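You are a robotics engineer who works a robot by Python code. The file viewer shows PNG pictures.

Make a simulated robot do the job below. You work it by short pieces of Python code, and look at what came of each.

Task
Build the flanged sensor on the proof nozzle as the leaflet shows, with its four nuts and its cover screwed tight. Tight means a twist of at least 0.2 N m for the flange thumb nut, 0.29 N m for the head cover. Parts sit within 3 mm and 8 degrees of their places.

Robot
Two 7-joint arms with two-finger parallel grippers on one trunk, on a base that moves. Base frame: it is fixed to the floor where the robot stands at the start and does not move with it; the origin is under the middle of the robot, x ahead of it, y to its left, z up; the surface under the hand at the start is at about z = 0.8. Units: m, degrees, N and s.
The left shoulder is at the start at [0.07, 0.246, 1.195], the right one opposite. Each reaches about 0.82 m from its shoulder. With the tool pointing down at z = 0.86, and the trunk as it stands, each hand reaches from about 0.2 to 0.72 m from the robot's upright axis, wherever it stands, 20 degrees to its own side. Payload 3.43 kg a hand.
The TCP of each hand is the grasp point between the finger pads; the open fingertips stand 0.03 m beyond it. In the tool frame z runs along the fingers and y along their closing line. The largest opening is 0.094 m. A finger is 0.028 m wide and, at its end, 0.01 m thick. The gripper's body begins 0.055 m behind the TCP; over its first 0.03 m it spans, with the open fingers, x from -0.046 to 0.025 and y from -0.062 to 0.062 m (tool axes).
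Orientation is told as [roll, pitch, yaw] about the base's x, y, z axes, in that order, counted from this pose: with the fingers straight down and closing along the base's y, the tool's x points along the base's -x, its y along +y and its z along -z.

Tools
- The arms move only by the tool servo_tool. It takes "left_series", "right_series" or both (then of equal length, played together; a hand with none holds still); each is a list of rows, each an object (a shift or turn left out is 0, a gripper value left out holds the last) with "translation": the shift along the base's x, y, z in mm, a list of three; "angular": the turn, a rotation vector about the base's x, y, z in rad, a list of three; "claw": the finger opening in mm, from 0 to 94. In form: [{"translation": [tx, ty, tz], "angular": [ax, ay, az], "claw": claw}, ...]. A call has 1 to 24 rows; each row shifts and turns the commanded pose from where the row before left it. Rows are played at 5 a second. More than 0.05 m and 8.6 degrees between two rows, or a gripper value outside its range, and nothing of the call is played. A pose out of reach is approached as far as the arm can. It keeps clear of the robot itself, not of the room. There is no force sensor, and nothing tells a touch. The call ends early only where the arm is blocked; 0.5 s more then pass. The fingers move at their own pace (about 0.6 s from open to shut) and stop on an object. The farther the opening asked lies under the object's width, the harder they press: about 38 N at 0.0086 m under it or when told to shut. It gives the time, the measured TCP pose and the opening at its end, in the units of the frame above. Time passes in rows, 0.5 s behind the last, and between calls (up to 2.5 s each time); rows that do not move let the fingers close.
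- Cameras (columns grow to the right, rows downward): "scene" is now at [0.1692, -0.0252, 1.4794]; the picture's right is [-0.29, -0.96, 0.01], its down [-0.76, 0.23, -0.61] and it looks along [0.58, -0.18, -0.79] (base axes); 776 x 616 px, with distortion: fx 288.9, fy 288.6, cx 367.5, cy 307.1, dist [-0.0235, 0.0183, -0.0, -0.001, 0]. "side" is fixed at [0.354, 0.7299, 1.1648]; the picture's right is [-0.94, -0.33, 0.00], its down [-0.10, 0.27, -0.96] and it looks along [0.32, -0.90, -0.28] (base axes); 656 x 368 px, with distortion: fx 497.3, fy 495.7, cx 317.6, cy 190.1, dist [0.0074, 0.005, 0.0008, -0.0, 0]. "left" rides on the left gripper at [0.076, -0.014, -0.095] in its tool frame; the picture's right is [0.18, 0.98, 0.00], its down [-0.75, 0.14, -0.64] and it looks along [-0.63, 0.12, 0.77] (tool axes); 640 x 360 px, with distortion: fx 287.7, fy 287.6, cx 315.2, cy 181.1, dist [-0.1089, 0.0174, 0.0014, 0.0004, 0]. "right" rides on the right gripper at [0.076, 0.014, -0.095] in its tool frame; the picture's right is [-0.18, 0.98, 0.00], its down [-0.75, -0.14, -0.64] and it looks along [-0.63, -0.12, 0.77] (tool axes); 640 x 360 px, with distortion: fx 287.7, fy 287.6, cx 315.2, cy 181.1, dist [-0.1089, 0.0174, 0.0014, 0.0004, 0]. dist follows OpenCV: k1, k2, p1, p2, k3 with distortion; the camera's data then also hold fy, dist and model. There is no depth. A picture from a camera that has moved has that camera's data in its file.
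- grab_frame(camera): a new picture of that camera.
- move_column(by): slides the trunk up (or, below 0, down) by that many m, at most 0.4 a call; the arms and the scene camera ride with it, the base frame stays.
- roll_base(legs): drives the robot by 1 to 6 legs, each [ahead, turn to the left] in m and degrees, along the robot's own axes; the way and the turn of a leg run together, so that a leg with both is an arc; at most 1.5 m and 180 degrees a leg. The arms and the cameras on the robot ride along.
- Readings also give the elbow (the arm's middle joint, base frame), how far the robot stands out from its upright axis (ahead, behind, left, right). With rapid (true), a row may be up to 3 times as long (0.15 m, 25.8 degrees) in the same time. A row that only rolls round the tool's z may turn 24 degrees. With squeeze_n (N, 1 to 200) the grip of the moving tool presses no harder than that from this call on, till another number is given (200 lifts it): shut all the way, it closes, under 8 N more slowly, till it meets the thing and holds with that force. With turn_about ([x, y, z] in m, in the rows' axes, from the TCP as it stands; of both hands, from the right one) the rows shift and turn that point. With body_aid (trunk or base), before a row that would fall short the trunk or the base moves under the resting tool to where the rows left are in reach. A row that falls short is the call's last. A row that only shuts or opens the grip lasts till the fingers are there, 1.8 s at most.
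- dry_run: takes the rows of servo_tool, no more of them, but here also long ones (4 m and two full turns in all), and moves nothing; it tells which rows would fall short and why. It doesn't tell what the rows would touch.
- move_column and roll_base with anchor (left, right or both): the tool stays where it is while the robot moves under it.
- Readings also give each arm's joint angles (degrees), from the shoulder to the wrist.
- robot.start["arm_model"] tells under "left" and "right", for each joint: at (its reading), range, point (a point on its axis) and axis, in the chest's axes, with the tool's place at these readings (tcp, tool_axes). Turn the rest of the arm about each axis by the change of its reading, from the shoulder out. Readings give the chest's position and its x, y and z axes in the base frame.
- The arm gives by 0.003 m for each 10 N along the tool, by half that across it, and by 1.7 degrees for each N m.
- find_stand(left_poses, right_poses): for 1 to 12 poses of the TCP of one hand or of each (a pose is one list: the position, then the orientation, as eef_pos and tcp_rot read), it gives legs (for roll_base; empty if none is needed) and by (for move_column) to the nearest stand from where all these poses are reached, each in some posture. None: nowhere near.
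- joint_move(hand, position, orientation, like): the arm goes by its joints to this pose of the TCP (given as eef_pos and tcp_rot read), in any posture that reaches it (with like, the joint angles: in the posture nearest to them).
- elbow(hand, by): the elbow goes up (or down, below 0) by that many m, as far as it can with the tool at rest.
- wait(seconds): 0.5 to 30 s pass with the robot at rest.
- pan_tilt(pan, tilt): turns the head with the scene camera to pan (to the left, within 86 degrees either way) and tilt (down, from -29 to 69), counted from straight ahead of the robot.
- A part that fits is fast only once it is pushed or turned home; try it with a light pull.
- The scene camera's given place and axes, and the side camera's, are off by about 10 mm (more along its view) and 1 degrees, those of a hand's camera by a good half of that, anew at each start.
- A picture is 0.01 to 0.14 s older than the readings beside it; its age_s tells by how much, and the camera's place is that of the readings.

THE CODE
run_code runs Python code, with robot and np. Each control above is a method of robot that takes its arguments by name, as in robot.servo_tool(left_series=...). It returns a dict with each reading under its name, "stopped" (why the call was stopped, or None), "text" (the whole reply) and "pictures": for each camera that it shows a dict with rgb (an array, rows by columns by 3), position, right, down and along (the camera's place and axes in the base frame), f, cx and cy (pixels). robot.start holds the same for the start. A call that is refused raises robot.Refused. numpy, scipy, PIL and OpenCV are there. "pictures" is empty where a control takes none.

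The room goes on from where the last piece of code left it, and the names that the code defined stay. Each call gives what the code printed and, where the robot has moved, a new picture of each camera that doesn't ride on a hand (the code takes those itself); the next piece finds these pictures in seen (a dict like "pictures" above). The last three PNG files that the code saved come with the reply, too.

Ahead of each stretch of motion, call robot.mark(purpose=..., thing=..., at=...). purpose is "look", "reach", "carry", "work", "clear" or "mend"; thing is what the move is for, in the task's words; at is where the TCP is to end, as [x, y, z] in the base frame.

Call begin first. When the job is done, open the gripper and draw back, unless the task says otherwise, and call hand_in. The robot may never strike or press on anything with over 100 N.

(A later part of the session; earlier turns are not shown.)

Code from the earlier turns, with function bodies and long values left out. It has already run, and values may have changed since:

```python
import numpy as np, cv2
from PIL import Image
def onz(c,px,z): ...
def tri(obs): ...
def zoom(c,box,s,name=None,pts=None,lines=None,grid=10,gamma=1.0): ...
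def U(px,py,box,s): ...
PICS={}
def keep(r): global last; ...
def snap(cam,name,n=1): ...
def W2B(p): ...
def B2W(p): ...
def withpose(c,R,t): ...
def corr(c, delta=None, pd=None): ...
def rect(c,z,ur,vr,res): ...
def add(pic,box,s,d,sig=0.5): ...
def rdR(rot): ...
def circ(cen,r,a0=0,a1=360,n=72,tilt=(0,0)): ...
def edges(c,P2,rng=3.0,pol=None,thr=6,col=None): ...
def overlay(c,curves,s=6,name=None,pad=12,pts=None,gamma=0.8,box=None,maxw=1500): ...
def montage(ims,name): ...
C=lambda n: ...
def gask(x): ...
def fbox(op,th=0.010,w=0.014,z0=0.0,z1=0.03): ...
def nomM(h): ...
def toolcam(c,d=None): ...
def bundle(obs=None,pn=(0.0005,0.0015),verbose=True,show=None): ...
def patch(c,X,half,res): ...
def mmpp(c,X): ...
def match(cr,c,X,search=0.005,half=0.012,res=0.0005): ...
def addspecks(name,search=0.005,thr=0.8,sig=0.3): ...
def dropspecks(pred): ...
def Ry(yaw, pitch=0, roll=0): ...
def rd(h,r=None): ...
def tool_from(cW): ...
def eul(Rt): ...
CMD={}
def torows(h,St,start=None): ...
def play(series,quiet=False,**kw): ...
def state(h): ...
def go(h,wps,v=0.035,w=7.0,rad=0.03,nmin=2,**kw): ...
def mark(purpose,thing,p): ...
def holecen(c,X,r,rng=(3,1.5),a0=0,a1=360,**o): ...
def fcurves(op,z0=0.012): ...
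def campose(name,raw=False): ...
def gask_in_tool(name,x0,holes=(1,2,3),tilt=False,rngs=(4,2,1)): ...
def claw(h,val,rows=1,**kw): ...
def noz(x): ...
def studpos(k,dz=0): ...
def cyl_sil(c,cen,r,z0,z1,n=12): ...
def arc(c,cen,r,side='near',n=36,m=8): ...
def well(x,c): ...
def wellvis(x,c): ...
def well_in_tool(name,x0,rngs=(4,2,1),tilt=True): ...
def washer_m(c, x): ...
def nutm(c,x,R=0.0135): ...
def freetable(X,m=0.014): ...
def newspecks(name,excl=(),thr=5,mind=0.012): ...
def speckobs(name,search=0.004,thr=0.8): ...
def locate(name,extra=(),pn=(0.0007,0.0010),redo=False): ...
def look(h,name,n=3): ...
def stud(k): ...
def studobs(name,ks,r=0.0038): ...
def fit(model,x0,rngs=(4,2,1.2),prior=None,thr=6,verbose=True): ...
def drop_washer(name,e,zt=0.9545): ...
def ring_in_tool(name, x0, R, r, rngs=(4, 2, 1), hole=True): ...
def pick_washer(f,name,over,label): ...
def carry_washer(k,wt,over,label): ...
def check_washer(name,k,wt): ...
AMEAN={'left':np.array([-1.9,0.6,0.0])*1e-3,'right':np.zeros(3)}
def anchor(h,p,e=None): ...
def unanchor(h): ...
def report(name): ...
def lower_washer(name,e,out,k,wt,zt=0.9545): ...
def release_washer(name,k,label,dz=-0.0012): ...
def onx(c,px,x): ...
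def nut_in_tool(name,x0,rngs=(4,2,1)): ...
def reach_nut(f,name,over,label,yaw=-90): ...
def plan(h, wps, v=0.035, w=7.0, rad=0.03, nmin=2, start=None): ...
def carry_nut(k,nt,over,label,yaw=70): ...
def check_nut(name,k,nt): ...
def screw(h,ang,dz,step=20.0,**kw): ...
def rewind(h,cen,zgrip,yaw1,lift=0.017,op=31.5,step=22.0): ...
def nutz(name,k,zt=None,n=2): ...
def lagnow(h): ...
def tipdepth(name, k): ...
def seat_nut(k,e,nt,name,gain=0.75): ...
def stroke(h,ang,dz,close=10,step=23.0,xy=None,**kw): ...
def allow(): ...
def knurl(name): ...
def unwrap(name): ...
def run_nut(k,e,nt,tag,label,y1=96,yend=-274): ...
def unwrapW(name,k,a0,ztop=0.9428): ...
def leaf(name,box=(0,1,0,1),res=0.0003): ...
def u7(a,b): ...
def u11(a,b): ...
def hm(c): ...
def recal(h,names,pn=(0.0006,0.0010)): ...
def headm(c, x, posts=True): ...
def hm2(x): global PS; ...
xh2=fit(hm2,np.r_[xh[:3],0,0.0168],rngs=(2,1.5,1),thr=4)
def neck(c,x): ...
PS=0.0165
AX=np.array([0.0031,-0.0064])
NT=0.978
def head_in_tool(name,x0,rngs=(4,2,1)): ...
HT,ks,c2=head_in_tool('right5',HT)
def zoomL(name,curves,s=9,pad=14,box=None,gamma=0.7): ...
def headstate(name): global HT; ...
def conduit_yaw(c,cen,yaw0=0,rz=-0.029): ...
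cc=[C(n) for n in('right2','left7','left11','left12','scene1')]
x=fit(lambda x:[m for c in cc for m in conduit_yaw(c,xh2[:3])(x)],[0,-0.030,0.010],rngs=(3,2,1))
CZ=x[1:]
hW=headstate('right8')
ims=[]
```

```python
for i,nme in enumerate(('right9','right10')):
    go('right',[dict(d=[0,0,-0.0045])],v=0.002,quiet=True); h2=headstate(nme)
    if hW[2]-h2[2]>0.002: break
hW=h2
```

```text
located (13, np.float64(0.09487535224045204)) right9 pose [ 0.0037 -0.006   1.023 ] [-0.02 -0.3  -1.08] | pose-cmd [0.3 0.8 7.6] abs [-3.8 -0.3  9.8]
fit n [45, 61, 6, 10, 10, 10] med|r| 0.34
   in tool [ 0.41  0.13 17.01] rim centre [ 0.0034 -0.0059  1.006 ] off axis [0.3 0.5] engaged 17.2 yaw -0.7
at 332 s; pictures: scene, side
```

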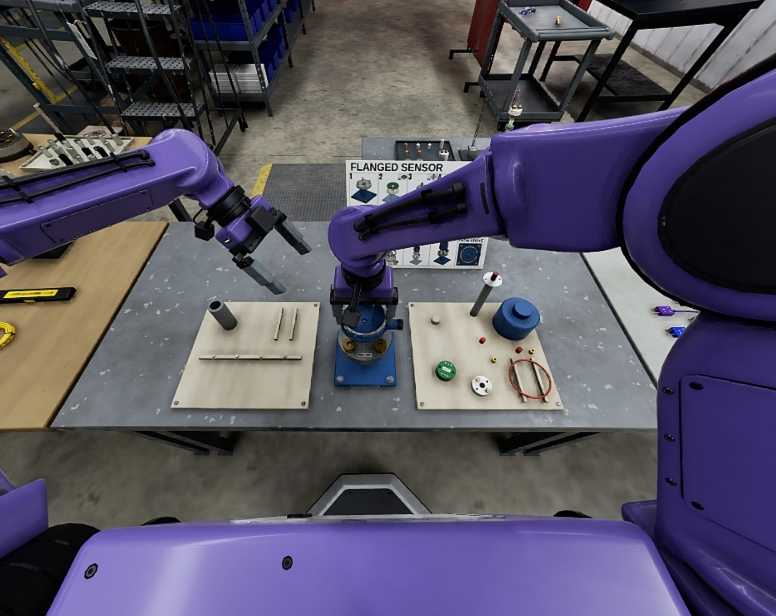

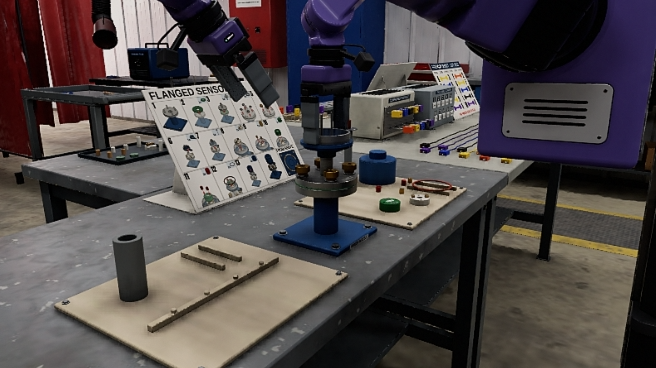

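```python
for i,nme in enumerate(('right10','right11','right12')):
    go('right',[dict(d=[0,0,-0.004])],v=0.002,quiet=True); h2=headstate(nme); dz=hW[2]-h2[2]; hW=h2
    if dz<0.0012 or campose(nme)[0][2]-CMD['right']['p'][2]>0.012: break
c=C(nme); f=hW-[0,0,0.0218]
overlay(c,[circ(f,0.005)],16,'a.png',pad=8,gamma=0.5)
```

```text
located (14, np.float64(0.11464126115990664)) right10 pose [ 0.0036 -0.0062  1.0231] [ 0.12 -0.37 -1.11] | pose-cmd [ 0.2  0.7 11.6] abs [-3.9 -0.4 13.8]
fit n [56, 69, 4, 9, 10, 9] med|r| 0.41
   in tool [ 0.33 -0.09 17.3 ] rim centre [ 0.0034 -0.0062  1.0058] off axis [0.3 0.2] engaged 17.4 yaw 0.6
at 333 s; pictures: scene, side, a.png
```

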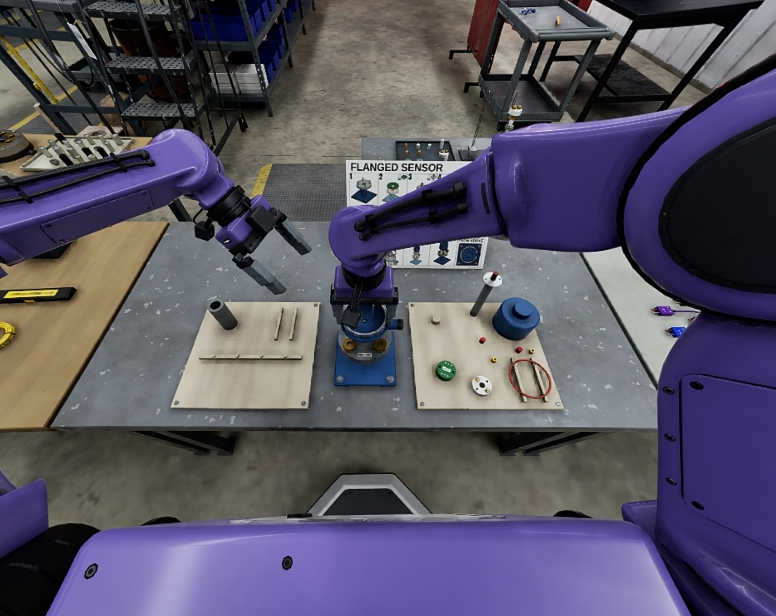

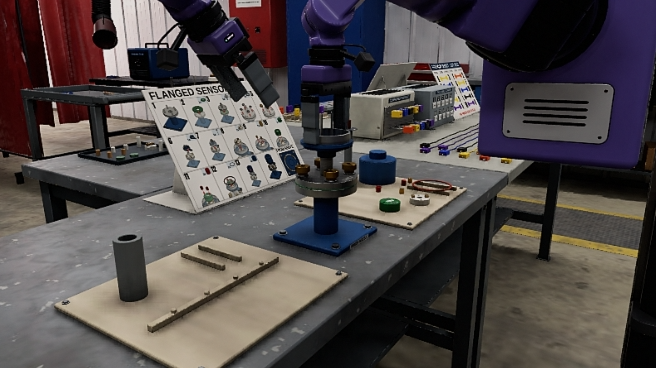

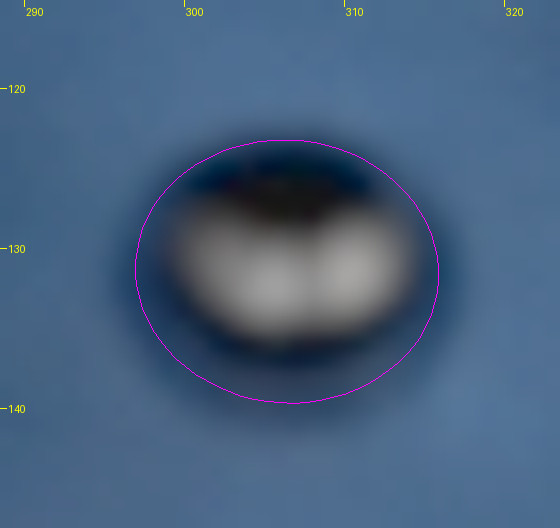

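```python
go('right',[dict(d=[0,0,-0.0035])],v=0.002,quiet=True); h2=headstate('right11')
if hW[2]-h2[2]<0.0008:
    z0=campose('right11')[0][2]
    go('right',[dict(p=[CMD['right']['p'][0]-0.0003,CMD['right']['p'][1]+0.0002,z0+0.0035])],v=0.005,quiet=True); h3=headstate('right12')
```

```text
located (15, np.float64(0.11026450141995922)) right11 pose [ 0.0034 -0.0061  1.0228] [ 0.12 -0.48 -1.11] | pose-cmd [-0.   0.7 14.8] abs [-4.1 -0.4 17. ]
fit n [51, 66, 6, 10, 10, 10] med|r| 0.37
   in tool [ 0.31 -0.02 17.24] rim centre [ 0.0032 -0.006   1.0056] off axis [0.1 0.4] engaged 17.6 yaw 0.2
located (13, np.float64(0.11087197551653999)) right12 pose [ 0.0043 -0.006   1.0223] [ 0.09 -0.23 -1.06] | pose-cmd [ 1.2  0.6 -4.1] abs [-2.9 -0.5 -1.9]
fit n [56, 69, 5, 8, 10, 9] med|r| 0.40
   in tool [ 0.3  -0.11 17.3 ] rim centre [ 0.0041 -0.0061  1.005 ] off axis [1.  0.3] engaged 18.2 yaw 0.7
at 336 s; pictures: scene, side
```

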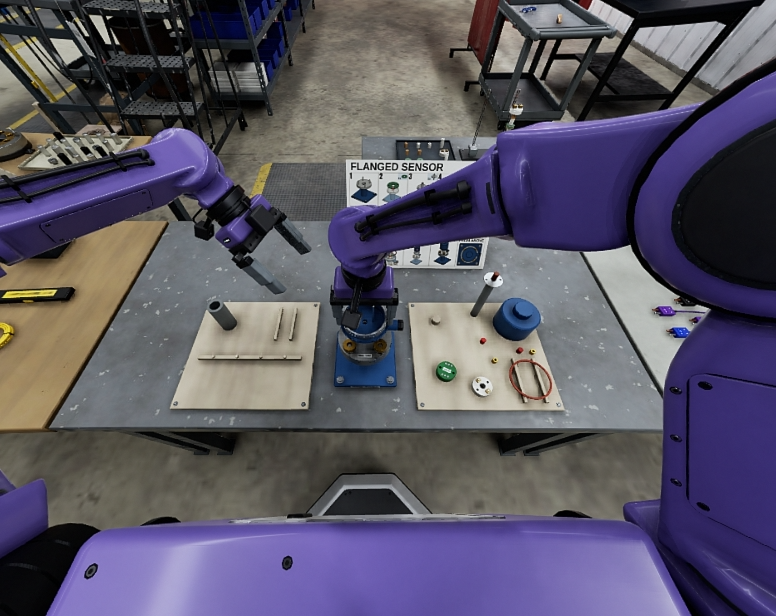

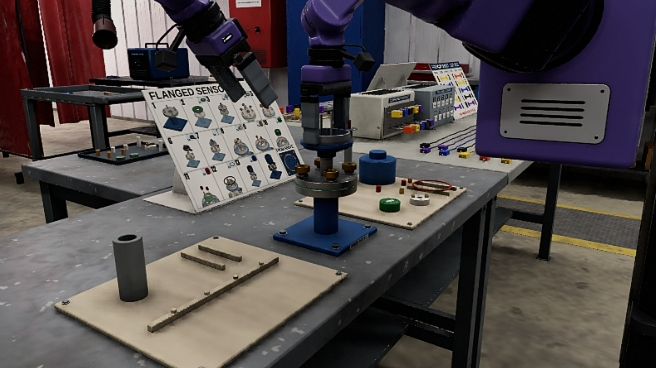

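```python
AMEAN['right']=np.array([-3.4,0.1,1.6])*1e-3
mark('clear','head',[0.003,-0.006,1.09])
go('right',[dict(d=[0,0,-0.0035],claw=94)],nmin=3,quiet=True); unanchor('right')
ip=np.array([0.1303,-0.3076,0.9578+0.033])
mark('reach','measuring insert',ip)
go('right',[dict(d=[0,0,0.075],rad=0.018),dict(p=[0.06,-0.15,1.10],yaw=45,claw=50,rad=0.06),dict(p=ip+[0,0,0.07],e=[0,0,90],claw=26,rad=0.025),dict(p=ip+[0,0,0.028],v=0.02)],v=0.035,w=7.5)
cR=look('right','right13',4); cL=look('left','left72',4); snap('side','side10',3); snap('scene','scene3',3)
overlay(cR,[circ([0.1303,-0.3076,0.9578],0.021),circ([0.1303,-0.3076,0.9794],0.005)],9,'a.png',pad=30)
zoomL('left72',[circ([AX[0],AX[1],1.0057],0.0439)],pad=45,s=7).save('b.png')
```

```text
right t=341.7 cmd [ 0.1303 -0.3076  1.0188] [ 0.  0. 90.] | meas-cmd [ 0.4  0.3 -2.3] [ 0.2 -0.1 -0.3] open 0.0264 j [129.3, 37.5, 34.1, 84.7, -32.6, -78.8, -42.5]
located (11, np.float64(0.09592264368236644)) right13 pose [ 0.1303 -0.3072  1.0176] [ 0.16 -0.02 89.85] | pose-cmd [-0.   0.4 -1.2] abs [-3.4  0.5  0.4]
located (26, np.float64(0.16901864508487593)) left72 pose [0.0673 0.1414 1.0987] [  -0.31  -35.23 -109.23] | pose-cmd [ 0.2  1.7 -1.3] abs [-1.4  2.1 -1.1]
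at 342 s; pictures: scene, side, a.png, b.png
```

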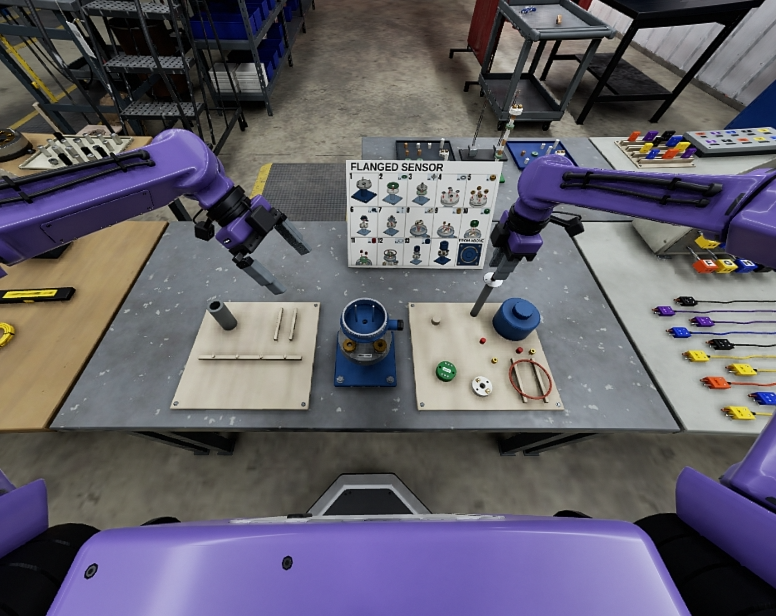

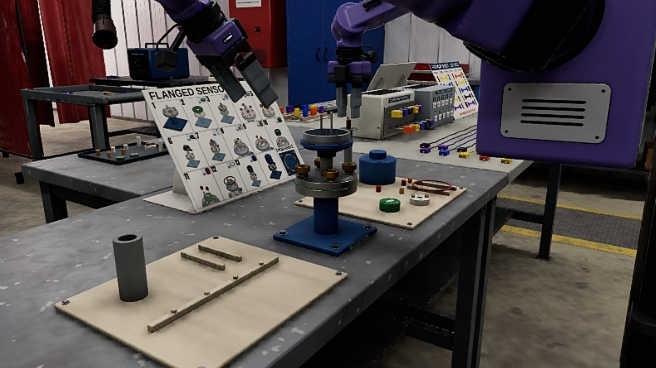

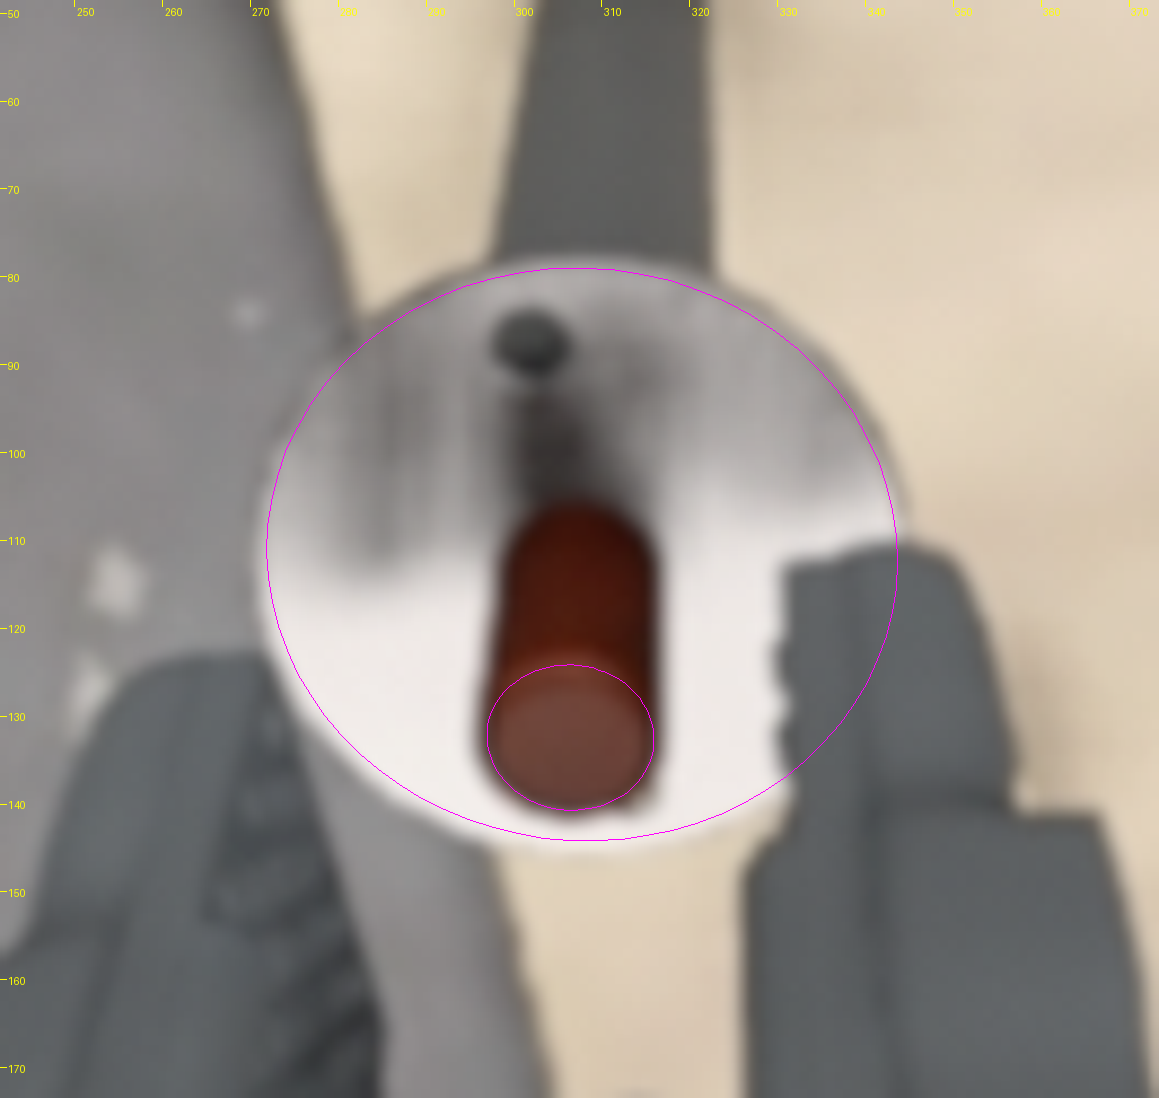

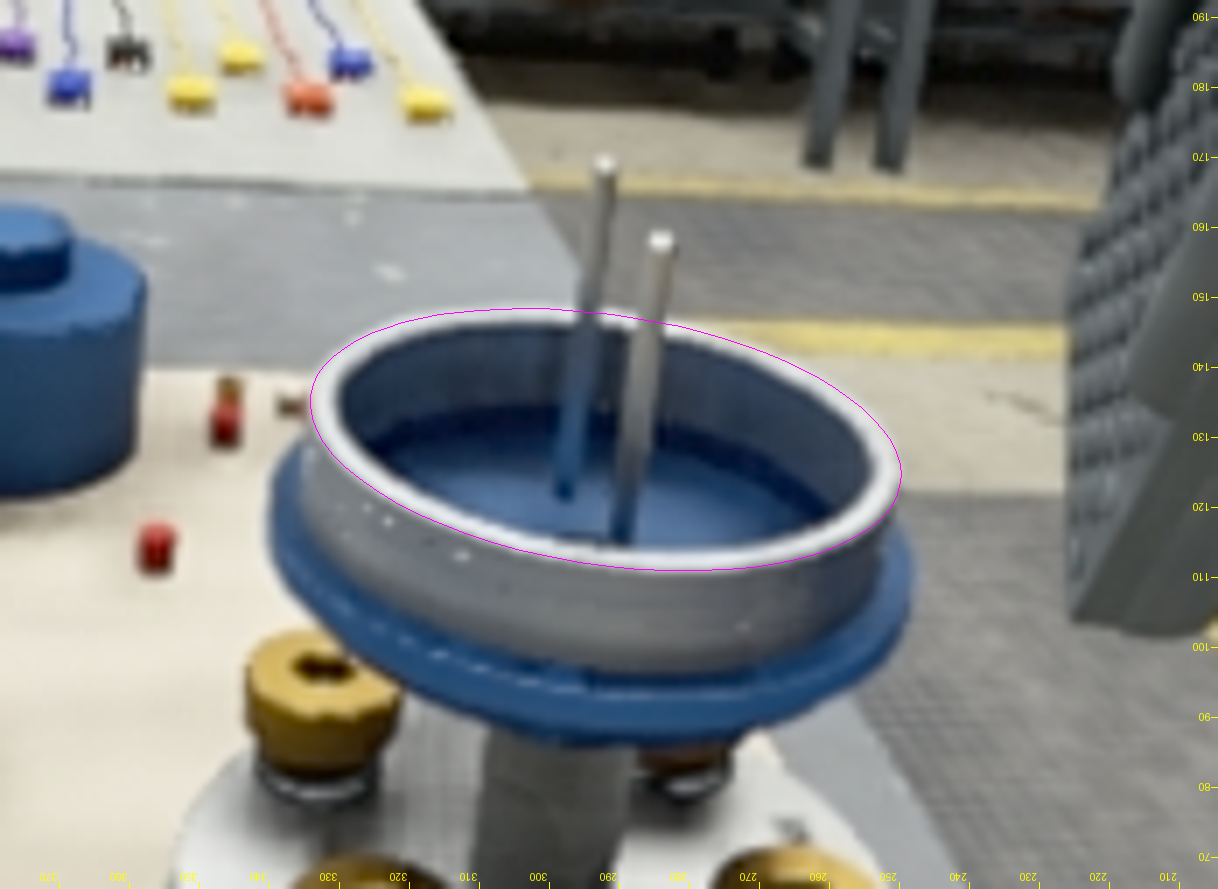

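```python
def insm(c,x):  # u,v,z plate top,yaw,R,rs,hs,rh
    q=x[:2]+PS*np.array([np.sin(x[3]),-np.cos(x[3])])
    return [(c,circ(x[:3],x[4],n=60),{}),(c,circ([q[0],q[1],x[2]],x[7],n=20),dict(pol=1)),(c,arc(c,x[:3]+[0,0,x[6]],x[5],'far',n=16),dict(pol=1))]+[(c,k,dict()) for k in cyl_sil(c,x[:2],x[5],x[2]+0.004,x[2]+x[6]-0.002,n=10)]
xi=fit(lambda x:insm(cR,x),[0.1303,-0.3076,0.9578,-0.012,0.0217,0.0053,0.0216,0.0024],prior=[1,1,0.0003,1,1,1,0.0005,1],rngs=(3,1.5,1)); print(xi,np.degrees(xi[3]))
ims=[overlay(cR,[m[1] for m in insm(cR,xi)],8,pad=10)]
def headm2(c,x,z0=0.003,z1=0.033):
    o=[(c,circ(x[:3],0.0439),dict(pol=-1)),(c,circ(x[:3],0.0399),dict(pol=1))]
    for s in(1,-1):
        q=x[:2]+s*PS*np.array([-np.sin(x[3]),np.cos(x[3])]); o+=[(c,k,{}) for k in cyl_sil(c,q,0.002,x[2]+z0,x[2]+z1,n=20)]
    return o
cc=[C('left72'),C('scene3'),C('side10')]
XH=fit(lambda x:[m for c in cc for m in headm2(c,x)]+[m for n in('right10','right11','right12') for m in headm2(C(n),x)[:2]],[AX[0],AX[1],1.0057,-0.02],rngs=(2,1.5,1),thr=4); print(XH,np.degrees(XH[3]))
x=fit(lambda x:headm2(cc[0],x),XH,rngs=(2,1.5,1),thr=4); print('left only',x,np.degrees(x[3]))
x=fit(lambda x:[m for n in('scene3','right12','right10') for m in conduit_yaw(C(n),XH[:3])(np.r_[x,CZ])],[0],rngs=(3,2,1)); print('conduit',np.degrees(x))
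for n in('right12',): 
    zoom(PICS[n],(245,180,365,230),6).save('b.png')
def post(k,dz=0.0): 
    s=1 if k==0 else -1
    return np.r_[XH[:2]+s*PS*np.array([-np.sin(XH[3]),np.cos(XH[3])]),XH[2]+0.0365+dz]
ims.append(zoomL('left72',[m[1] for m in headm2(cc[0],XH)]+[circ(post(k),0.001) for k in(0,1)],s=10,pad=6))
montage(ims,'a.png')
```

```text
fit n [45, 20, 16, 10, 10] med|r| 0.16
[ 0.1303 -0.3075  0.9578 -0.0086  0.0219  0.0056  0.0216  0.0023] -0.49192257409365736
fit n [69, 71, 18, 19, 19, 13, 71, 72, 16, 13, 20, 17, 43, 70, 18, 20, 20, 20, 58, 63, 58, 57, 43, 51] med|r| 0.29
[ 0.0033 -0.0065  1.0059 -0.0359] -2.0585848494313232
fit n [68, 71, 18, 19, 19, 13] med|r| 0.22
left only [ 0.0032 -0.0071  1.0055 -0.0341] -1.9540470870247224
fit n [8, 8, 0, 8, 0, 8] med|r| 0.38
conduit [-1.8427]
at 342 s; pictures: b.png, a.png
```

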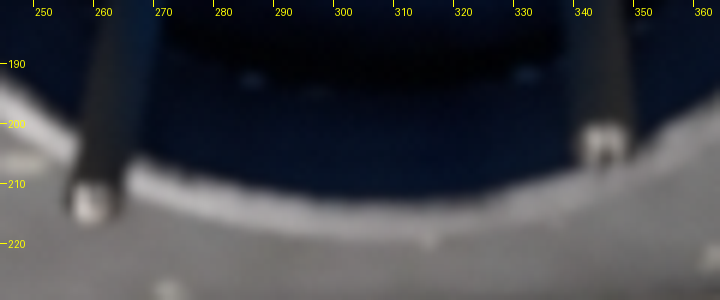

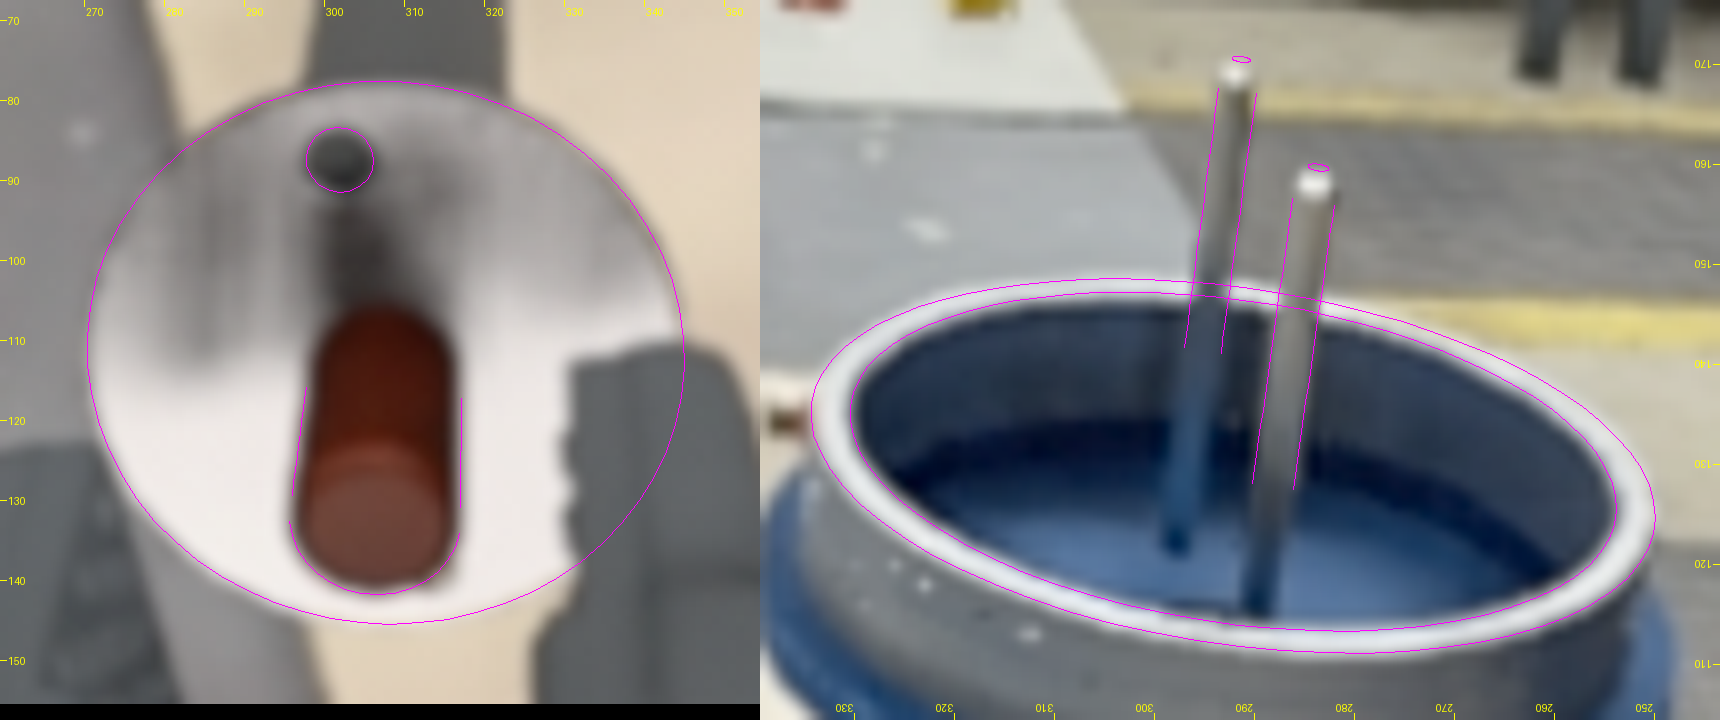

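```python
XH[:]=[0.0033,-0.0065,1.0058,np.radians(-1.9)]
def post(k,dz=0.0): 
    s=1 if k==0 else -1
    return np.r_[XH[:2]+s*PS*np.array([-np.sin(XH[3]),np.cos(XH[3])]),XH[2]+0.0355+dz]
anchor('right',*campose('right13'))
ip=np.array([xi[0],xi[1],xi[2]+0.0328])
go('right',[dict(p=ip,e=[0,0,90],claw=17)],v=0.009,quiet=True)
cR=look('right','right14',2); p,Rt=tool_from(cR); print('insert in tool',(xi[:3]-p)@Rt*1e3)
d=np.r_[xi[:2]-p[:2],ip[2]-p[2]]
if np.abs(d).max()>0.0006: go('right',[dict(d=0.8*d,claw=14)],nmin=1,quiet=True)
claw('right',0,squeeze_n=30)
cR=look('right','right15',3); p,Rt=tool_from(cR); print('insert in tool',(xi[:3]-p)@Rt*1e3)
overlay(cR,[m[1] for m in insm(cR,xi)],9,'a.png',pad=15)
```

```text
located (10, np.float64(0.17199296111423706)) right14 pose [ 0.1313 -0.3089  0.9913] [ 0.31  0.09 90.24] | pose-cmd [ 1.  -1.4  0.8] abs [-2.4 -1.   1.2]
insert in tool [-1.49    0.7823 33.5566]
right t=344.5 cmd [ 0.1296 -0.3063  0.99  ] [ 0.  0. 90.] | meas-cmd [ 1.9 -1.3  2.3] [0.3 0.  0.4] open 0.0109 j [126.2, 37.5, 34.5, 84.4, -35.1, -76.1, -43.4]
located (11, np.float64(0.1842120499352491)) right15 pose [ 0.1307 -0.3069  0.9907] [ 0.28  0.08 90.35] | pose-cmd [ 1.2 -0.5  0.7] abs [-2.2 -0.1  1.1]
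insert in tool [ 0.5468  0.2409 32.8712]
at 344 s; pictures: scene, side, a.png
```

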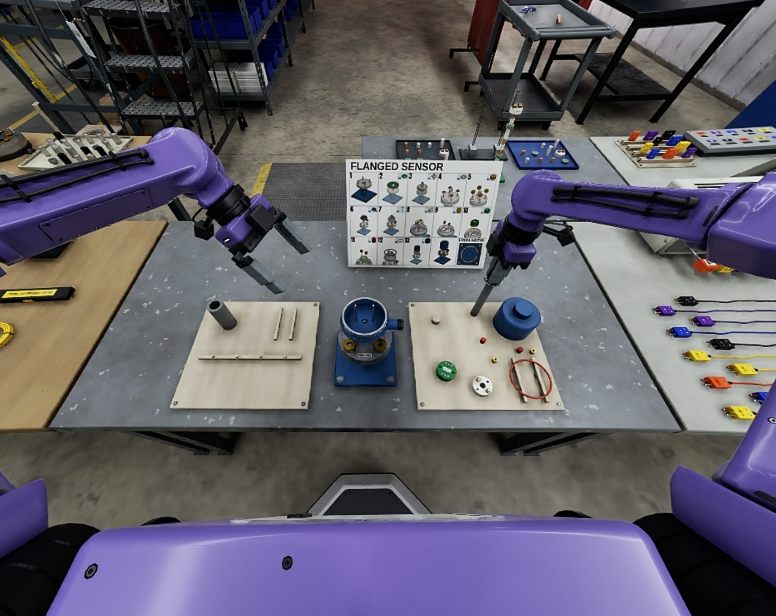

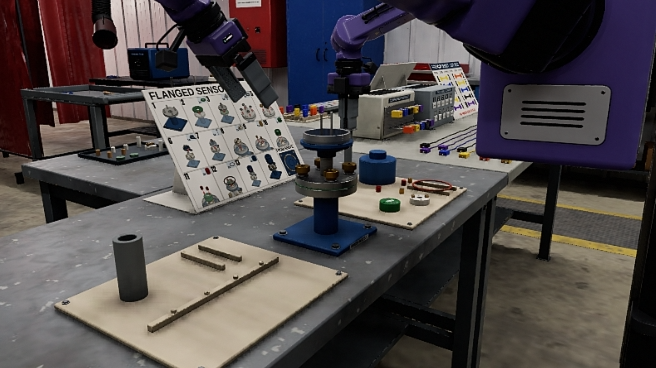

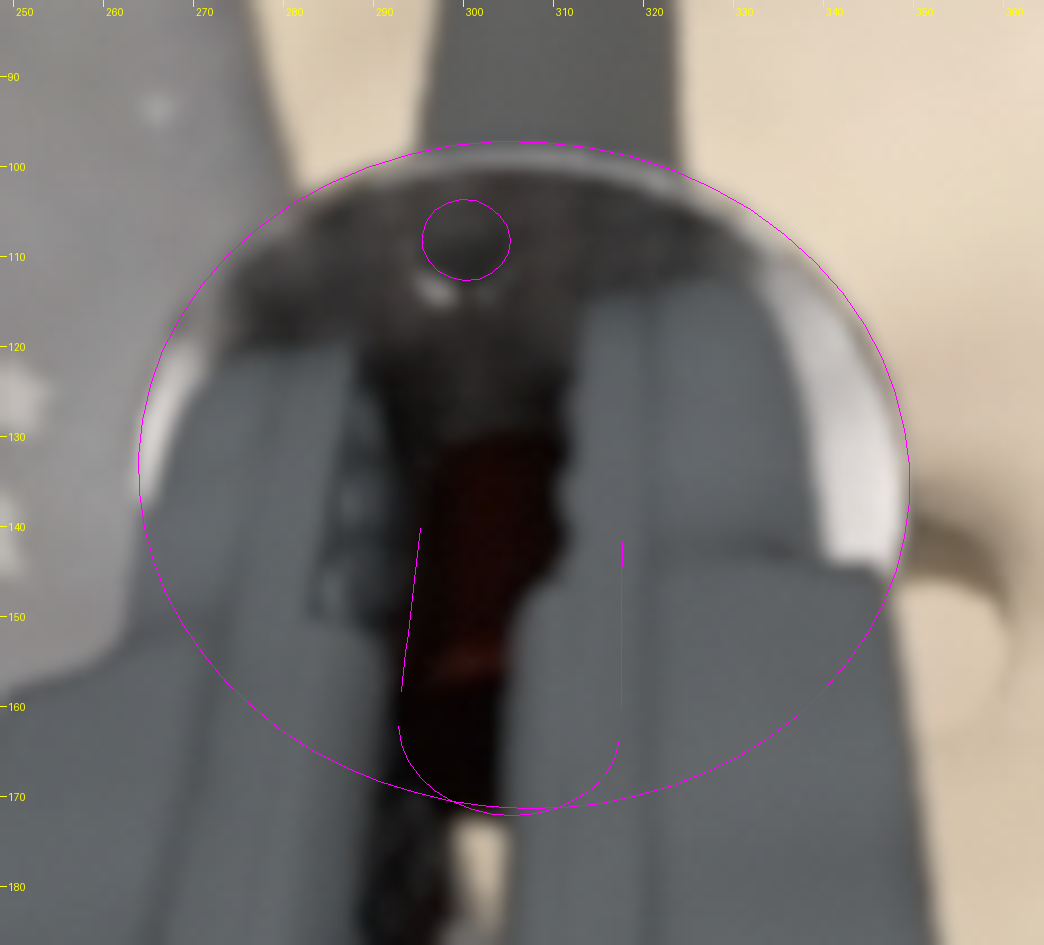

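```python
IT=np.array([0.0005,0.0002,0.0329])
hv=np.array([XH[0],XH[1],1.238])
St=plan('right',[dict(d=[0,0,0.16],rad=0.004,v=0.025),dict(d=[0,0,0.09],rad=0.05),dict(p=hv+[0,0,0.004],e=[0,0,88.3],rad=0.003),dict(p=hv)],v=0.03)
print(robot.dry_run(right_series=torows('right',St[np.linspace(0,len(St)-1,min(24,len(St))).round().astype(int)]))['text'])
mark('carry','measuring insert',[XH[0],XH[1],1.019])
play({'right':St})
cR=look('right','right16',4); cL=look('left','left73',4); snap('side','side11',3)
p,Rt=tool_from(cR); axis=np.array([p+Rt@(IT+[0,0,d]) for d in np.linspace(0,0.15,16)])
overlay(cR,[axis,circ(XH[:3],0.0439)],6,'a.png',pts=axis[-3:])
zoomL('left73',[axis,circ(XH[:3],0.0439)],s=6).save('b.png')
overlay(C('side11'),[axis,circ(XH[:3],0.0439)],7,'c.png',pts=axis[-3:])
```

```text
every row is in reach
right t=349.6 cmd [ 0.0033 -0.0065  1.238 ] [ 0.   0.  88.3] | meas-cmd [ 2.5 -0.8  1.3] [0.3 0.1 0.2] open 0.0108 j [153.3, 5.5, 52.0, 83.7, 5.7, -99.8, -6.9]
located (39, np.float64(0.16296511609765493)) right16 pose [ 0.0054 -0.0081  1.2395] [ 0.33  0.11 88.5 ] | pose-cmd [ 2.1 -1.6  1.5] abs [-1.4 -1.1  2. ]
located (27, np.float64(0.1444491754719173)) left73 pose [0.0674 0.1414 1.0985] [  -0.31  -35.24 -109.23] | pose-cmd [ 0.4  1.7 -1.5] abs [-1.2  2.1 -1.3]
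at 350 s; pictures: scene, side, a.png, b.png, c.png
```

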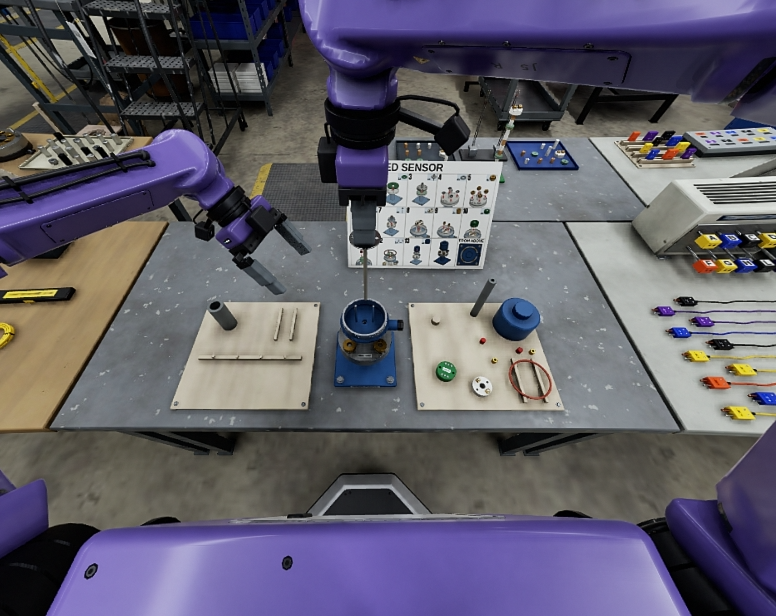

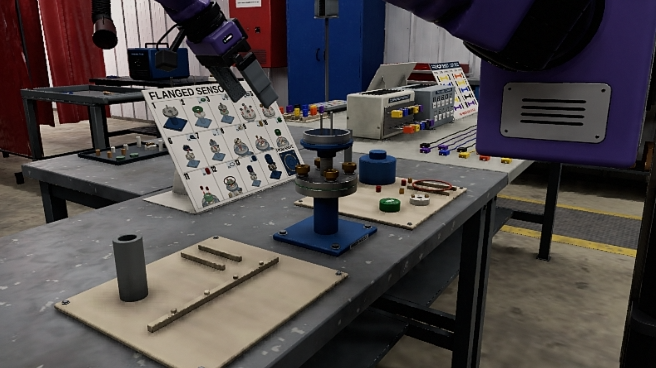

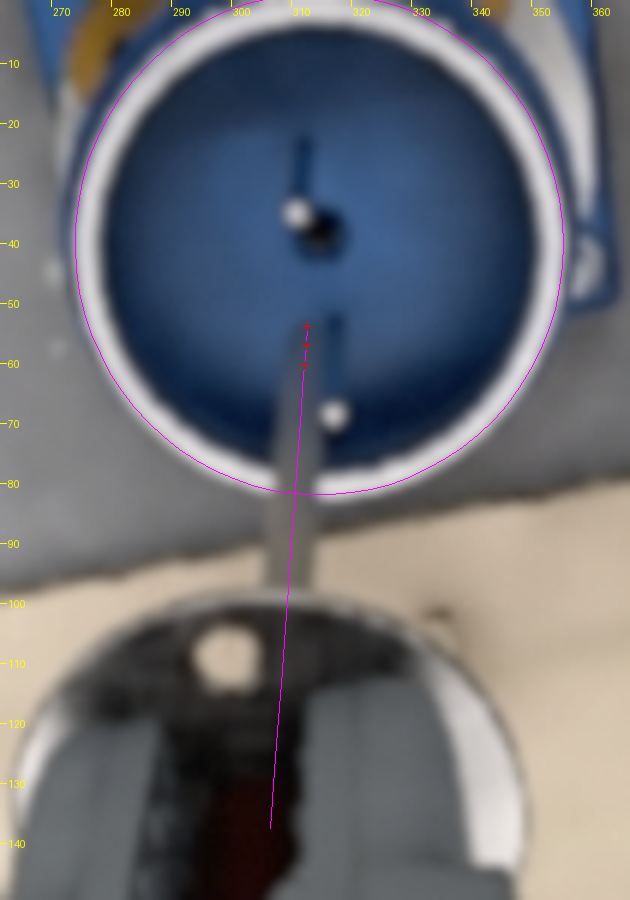

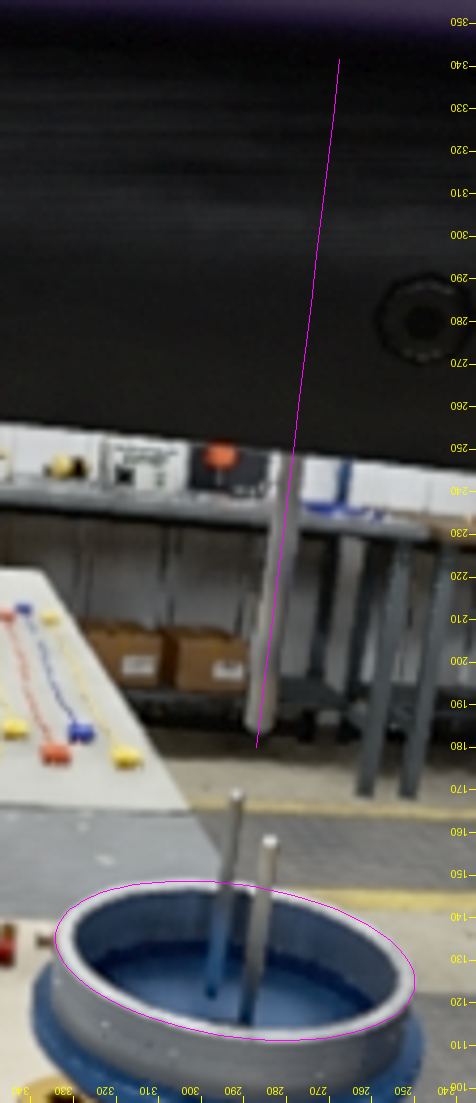

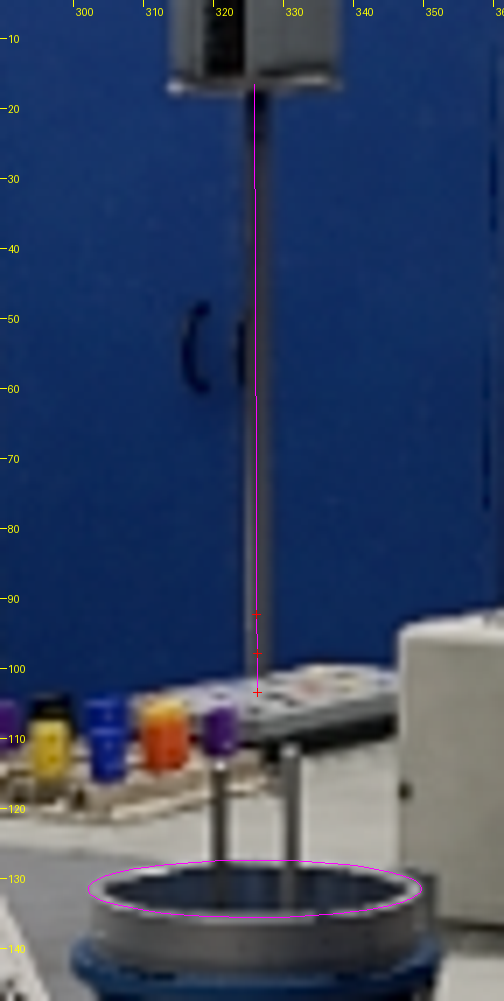

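```python
Image.fromarray(PICS['right16']['rgb']).resize((1600,900),Image.BICUBIC).save('a.png')
Image.fromarray(PICS['left73']['rgb']).rotate(180).resize((1600,900),Image.BICUBIC).save('b.png')
```

```text
at 350 s; pictures: a.png, b.png
```

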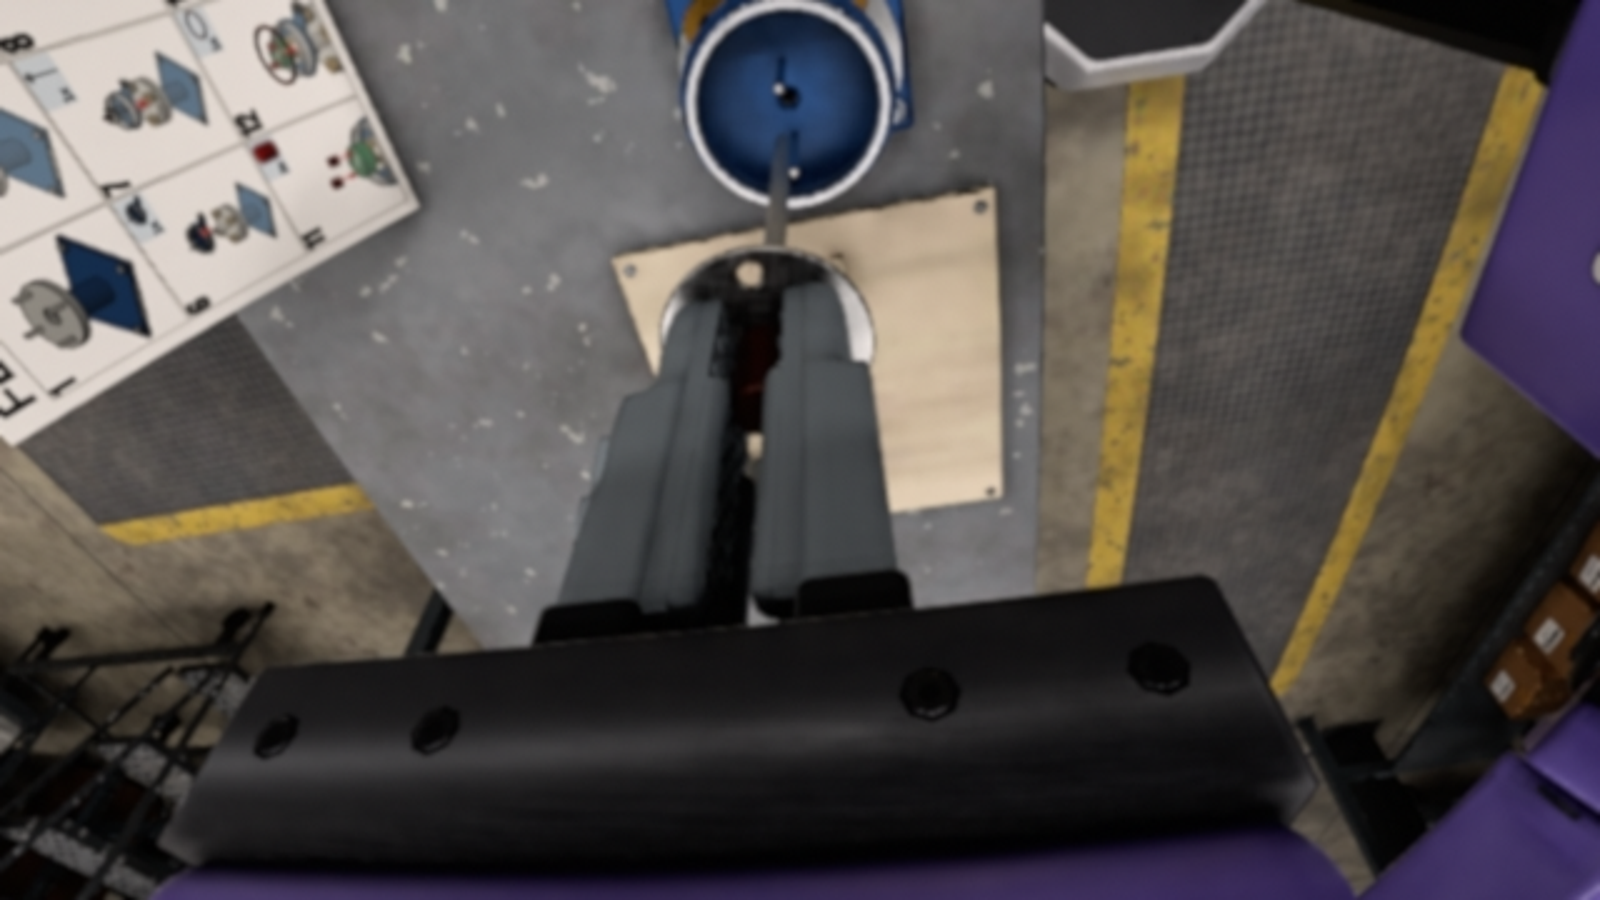

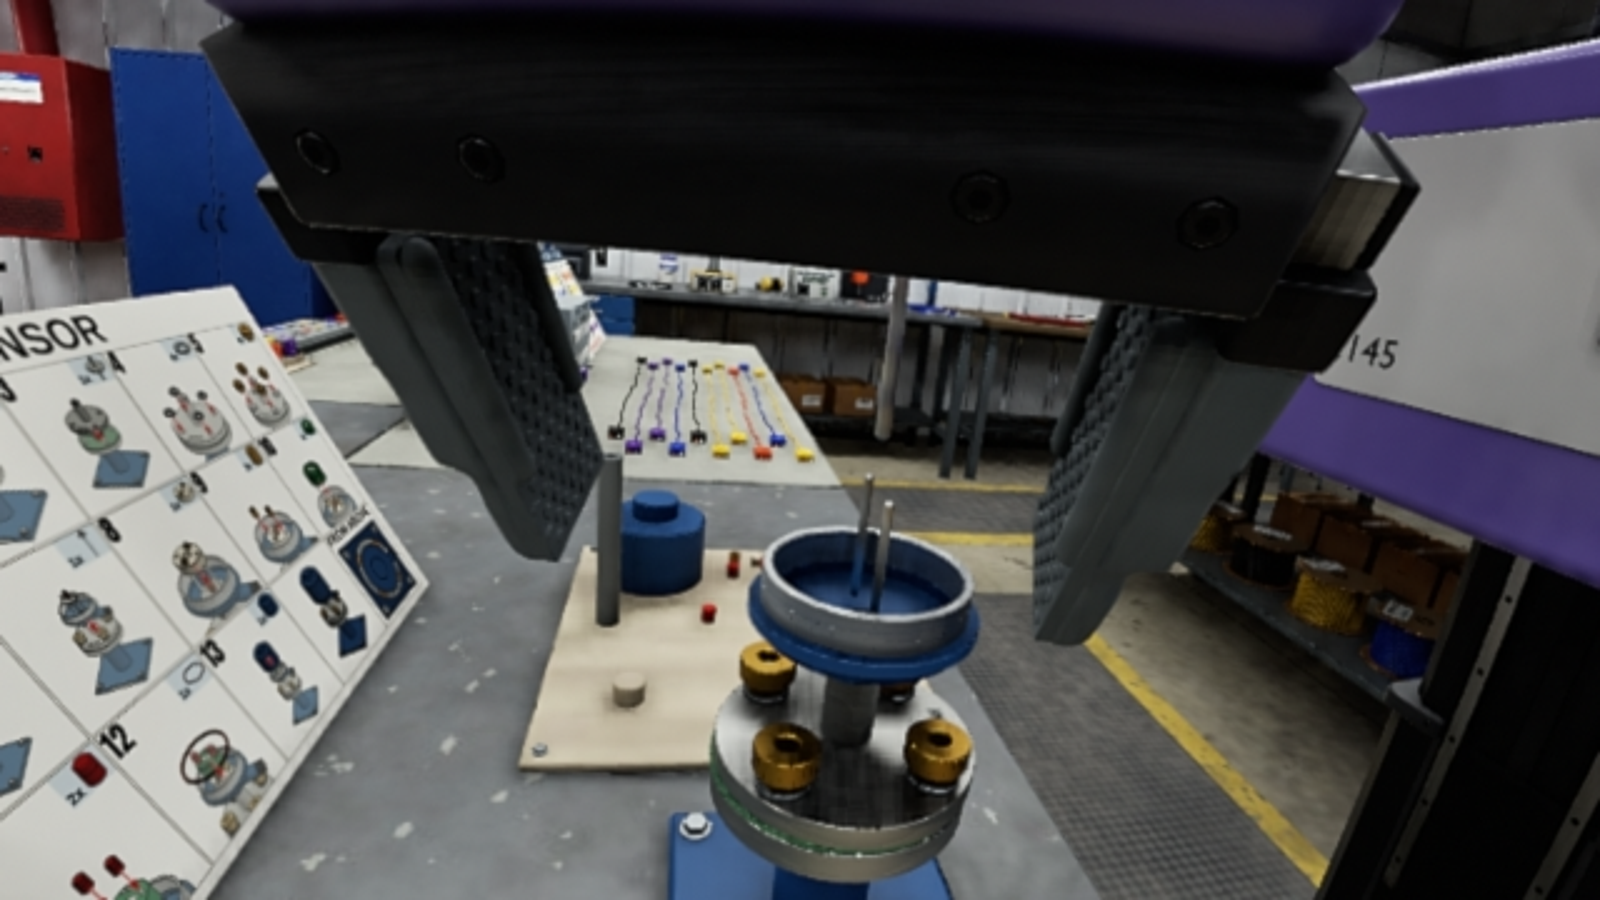

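```python
p,e=campose('right16'); print(p,e, IT)
Rt=Ry(e[2],e[1],e[0]); tip=p+Rt@(np.array(IT)+[0,0,0.147]); print('tip',tip,'plate',p+Rt@np.array(IT))
anchor('right',p,e)
Rn=Ry(88.7); off=Rn@np.array(IT); print(off)
tgt=np.r_[XH[:2]-off[:2],0.984+0.006+0.147+IT[2]]
print(tgt)
mark('carry','measuring insert',[tgt[0],tgt[1],1.018])
go('right',[dict(p=[tgt[0],tgt[1],1.222],e=[0,0,88.7],rad=0.01),dict(p=tgt)],v=0.02)
c=look('right','right17'); look('left','left74'); snap('side','side12',3)
p,e=campose('right17'); Rt=Ry(e[2],e[1],e[0]); tip=p+Rt@(np.array(IT)+[0,0,0.147]); pl=p+Rt@np.array(IT); print('tip',tip,'plate',pl)
def rodc(c,pl,tip): 
    t=np.array(c['position']); d=tip-pl; n=np.cross(d,t-pl); n/=np.linalg.norm(n); s=np.linspace(0.02,1,20)[:,None]
    return [pl+d*s+0.003*n,pl+d*s-0.003*n]
fl=[XH[0],XH[1],0.984]
i1=overlay(c,[circ(XH[:3],0.0439),circ(fl,0.005),circ(pl,0.0219)]+rodc(c,pl,tip),6)
cl=C('left74'); i2=zoomL('left74',[circ(XH[:3],0.0439),circ(fl,0.005)]+rodc(cl,pl+(tip-pl)*0.5,tip),s=7)
montage([i1,i2],'a.png')
```

```text
[ 0.0054 -0.0081  1.2395] [ 0.328   0.1069 88.4976] [0.0005 0.0002 0.0329]
tip [ 0.0041 -0.0089  1.0596] plate [ 0.0049 -0.0086  1.2066]
[-0.0002 -0.0005 -0.0329]
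[ 0.0035 -0.006   1.1699]
right t=351.9 cmd [ 0.0035 -0.006   1.1699] [ 0.   0.  88.7] | meas-cmd [-1.  -0.1  0.3] [-0.1  0.1 -0.2] open 0.0108 j [149.8, 5.9, 50.9, 92.2, -4.0, -86.5, -8.9]
located (37, np.float64(0.1725707849215241)) right17 pose [ 0.0031 -0.0061  1.1699] [-0.2   0.17 88.54] | pose-cmd [-0.4 -0.1 -0. ] abs [-1.8 -1.2  1.9]
located (27, np.float64(0.18248903651626178)) left74 pose [0.0673 0.1415 1.0986] [  -0.31  -35.24 -109.23] | pose-cmd [ 0.3  1.8 -1.4] abs [-1.3  2.2 -1.2]
tip [ 0.0035 -0.0071  0.99  ] plate [ 0.003  -0.0067  1.137 ]
at 352 s; pictures: scene, side, a.png
```

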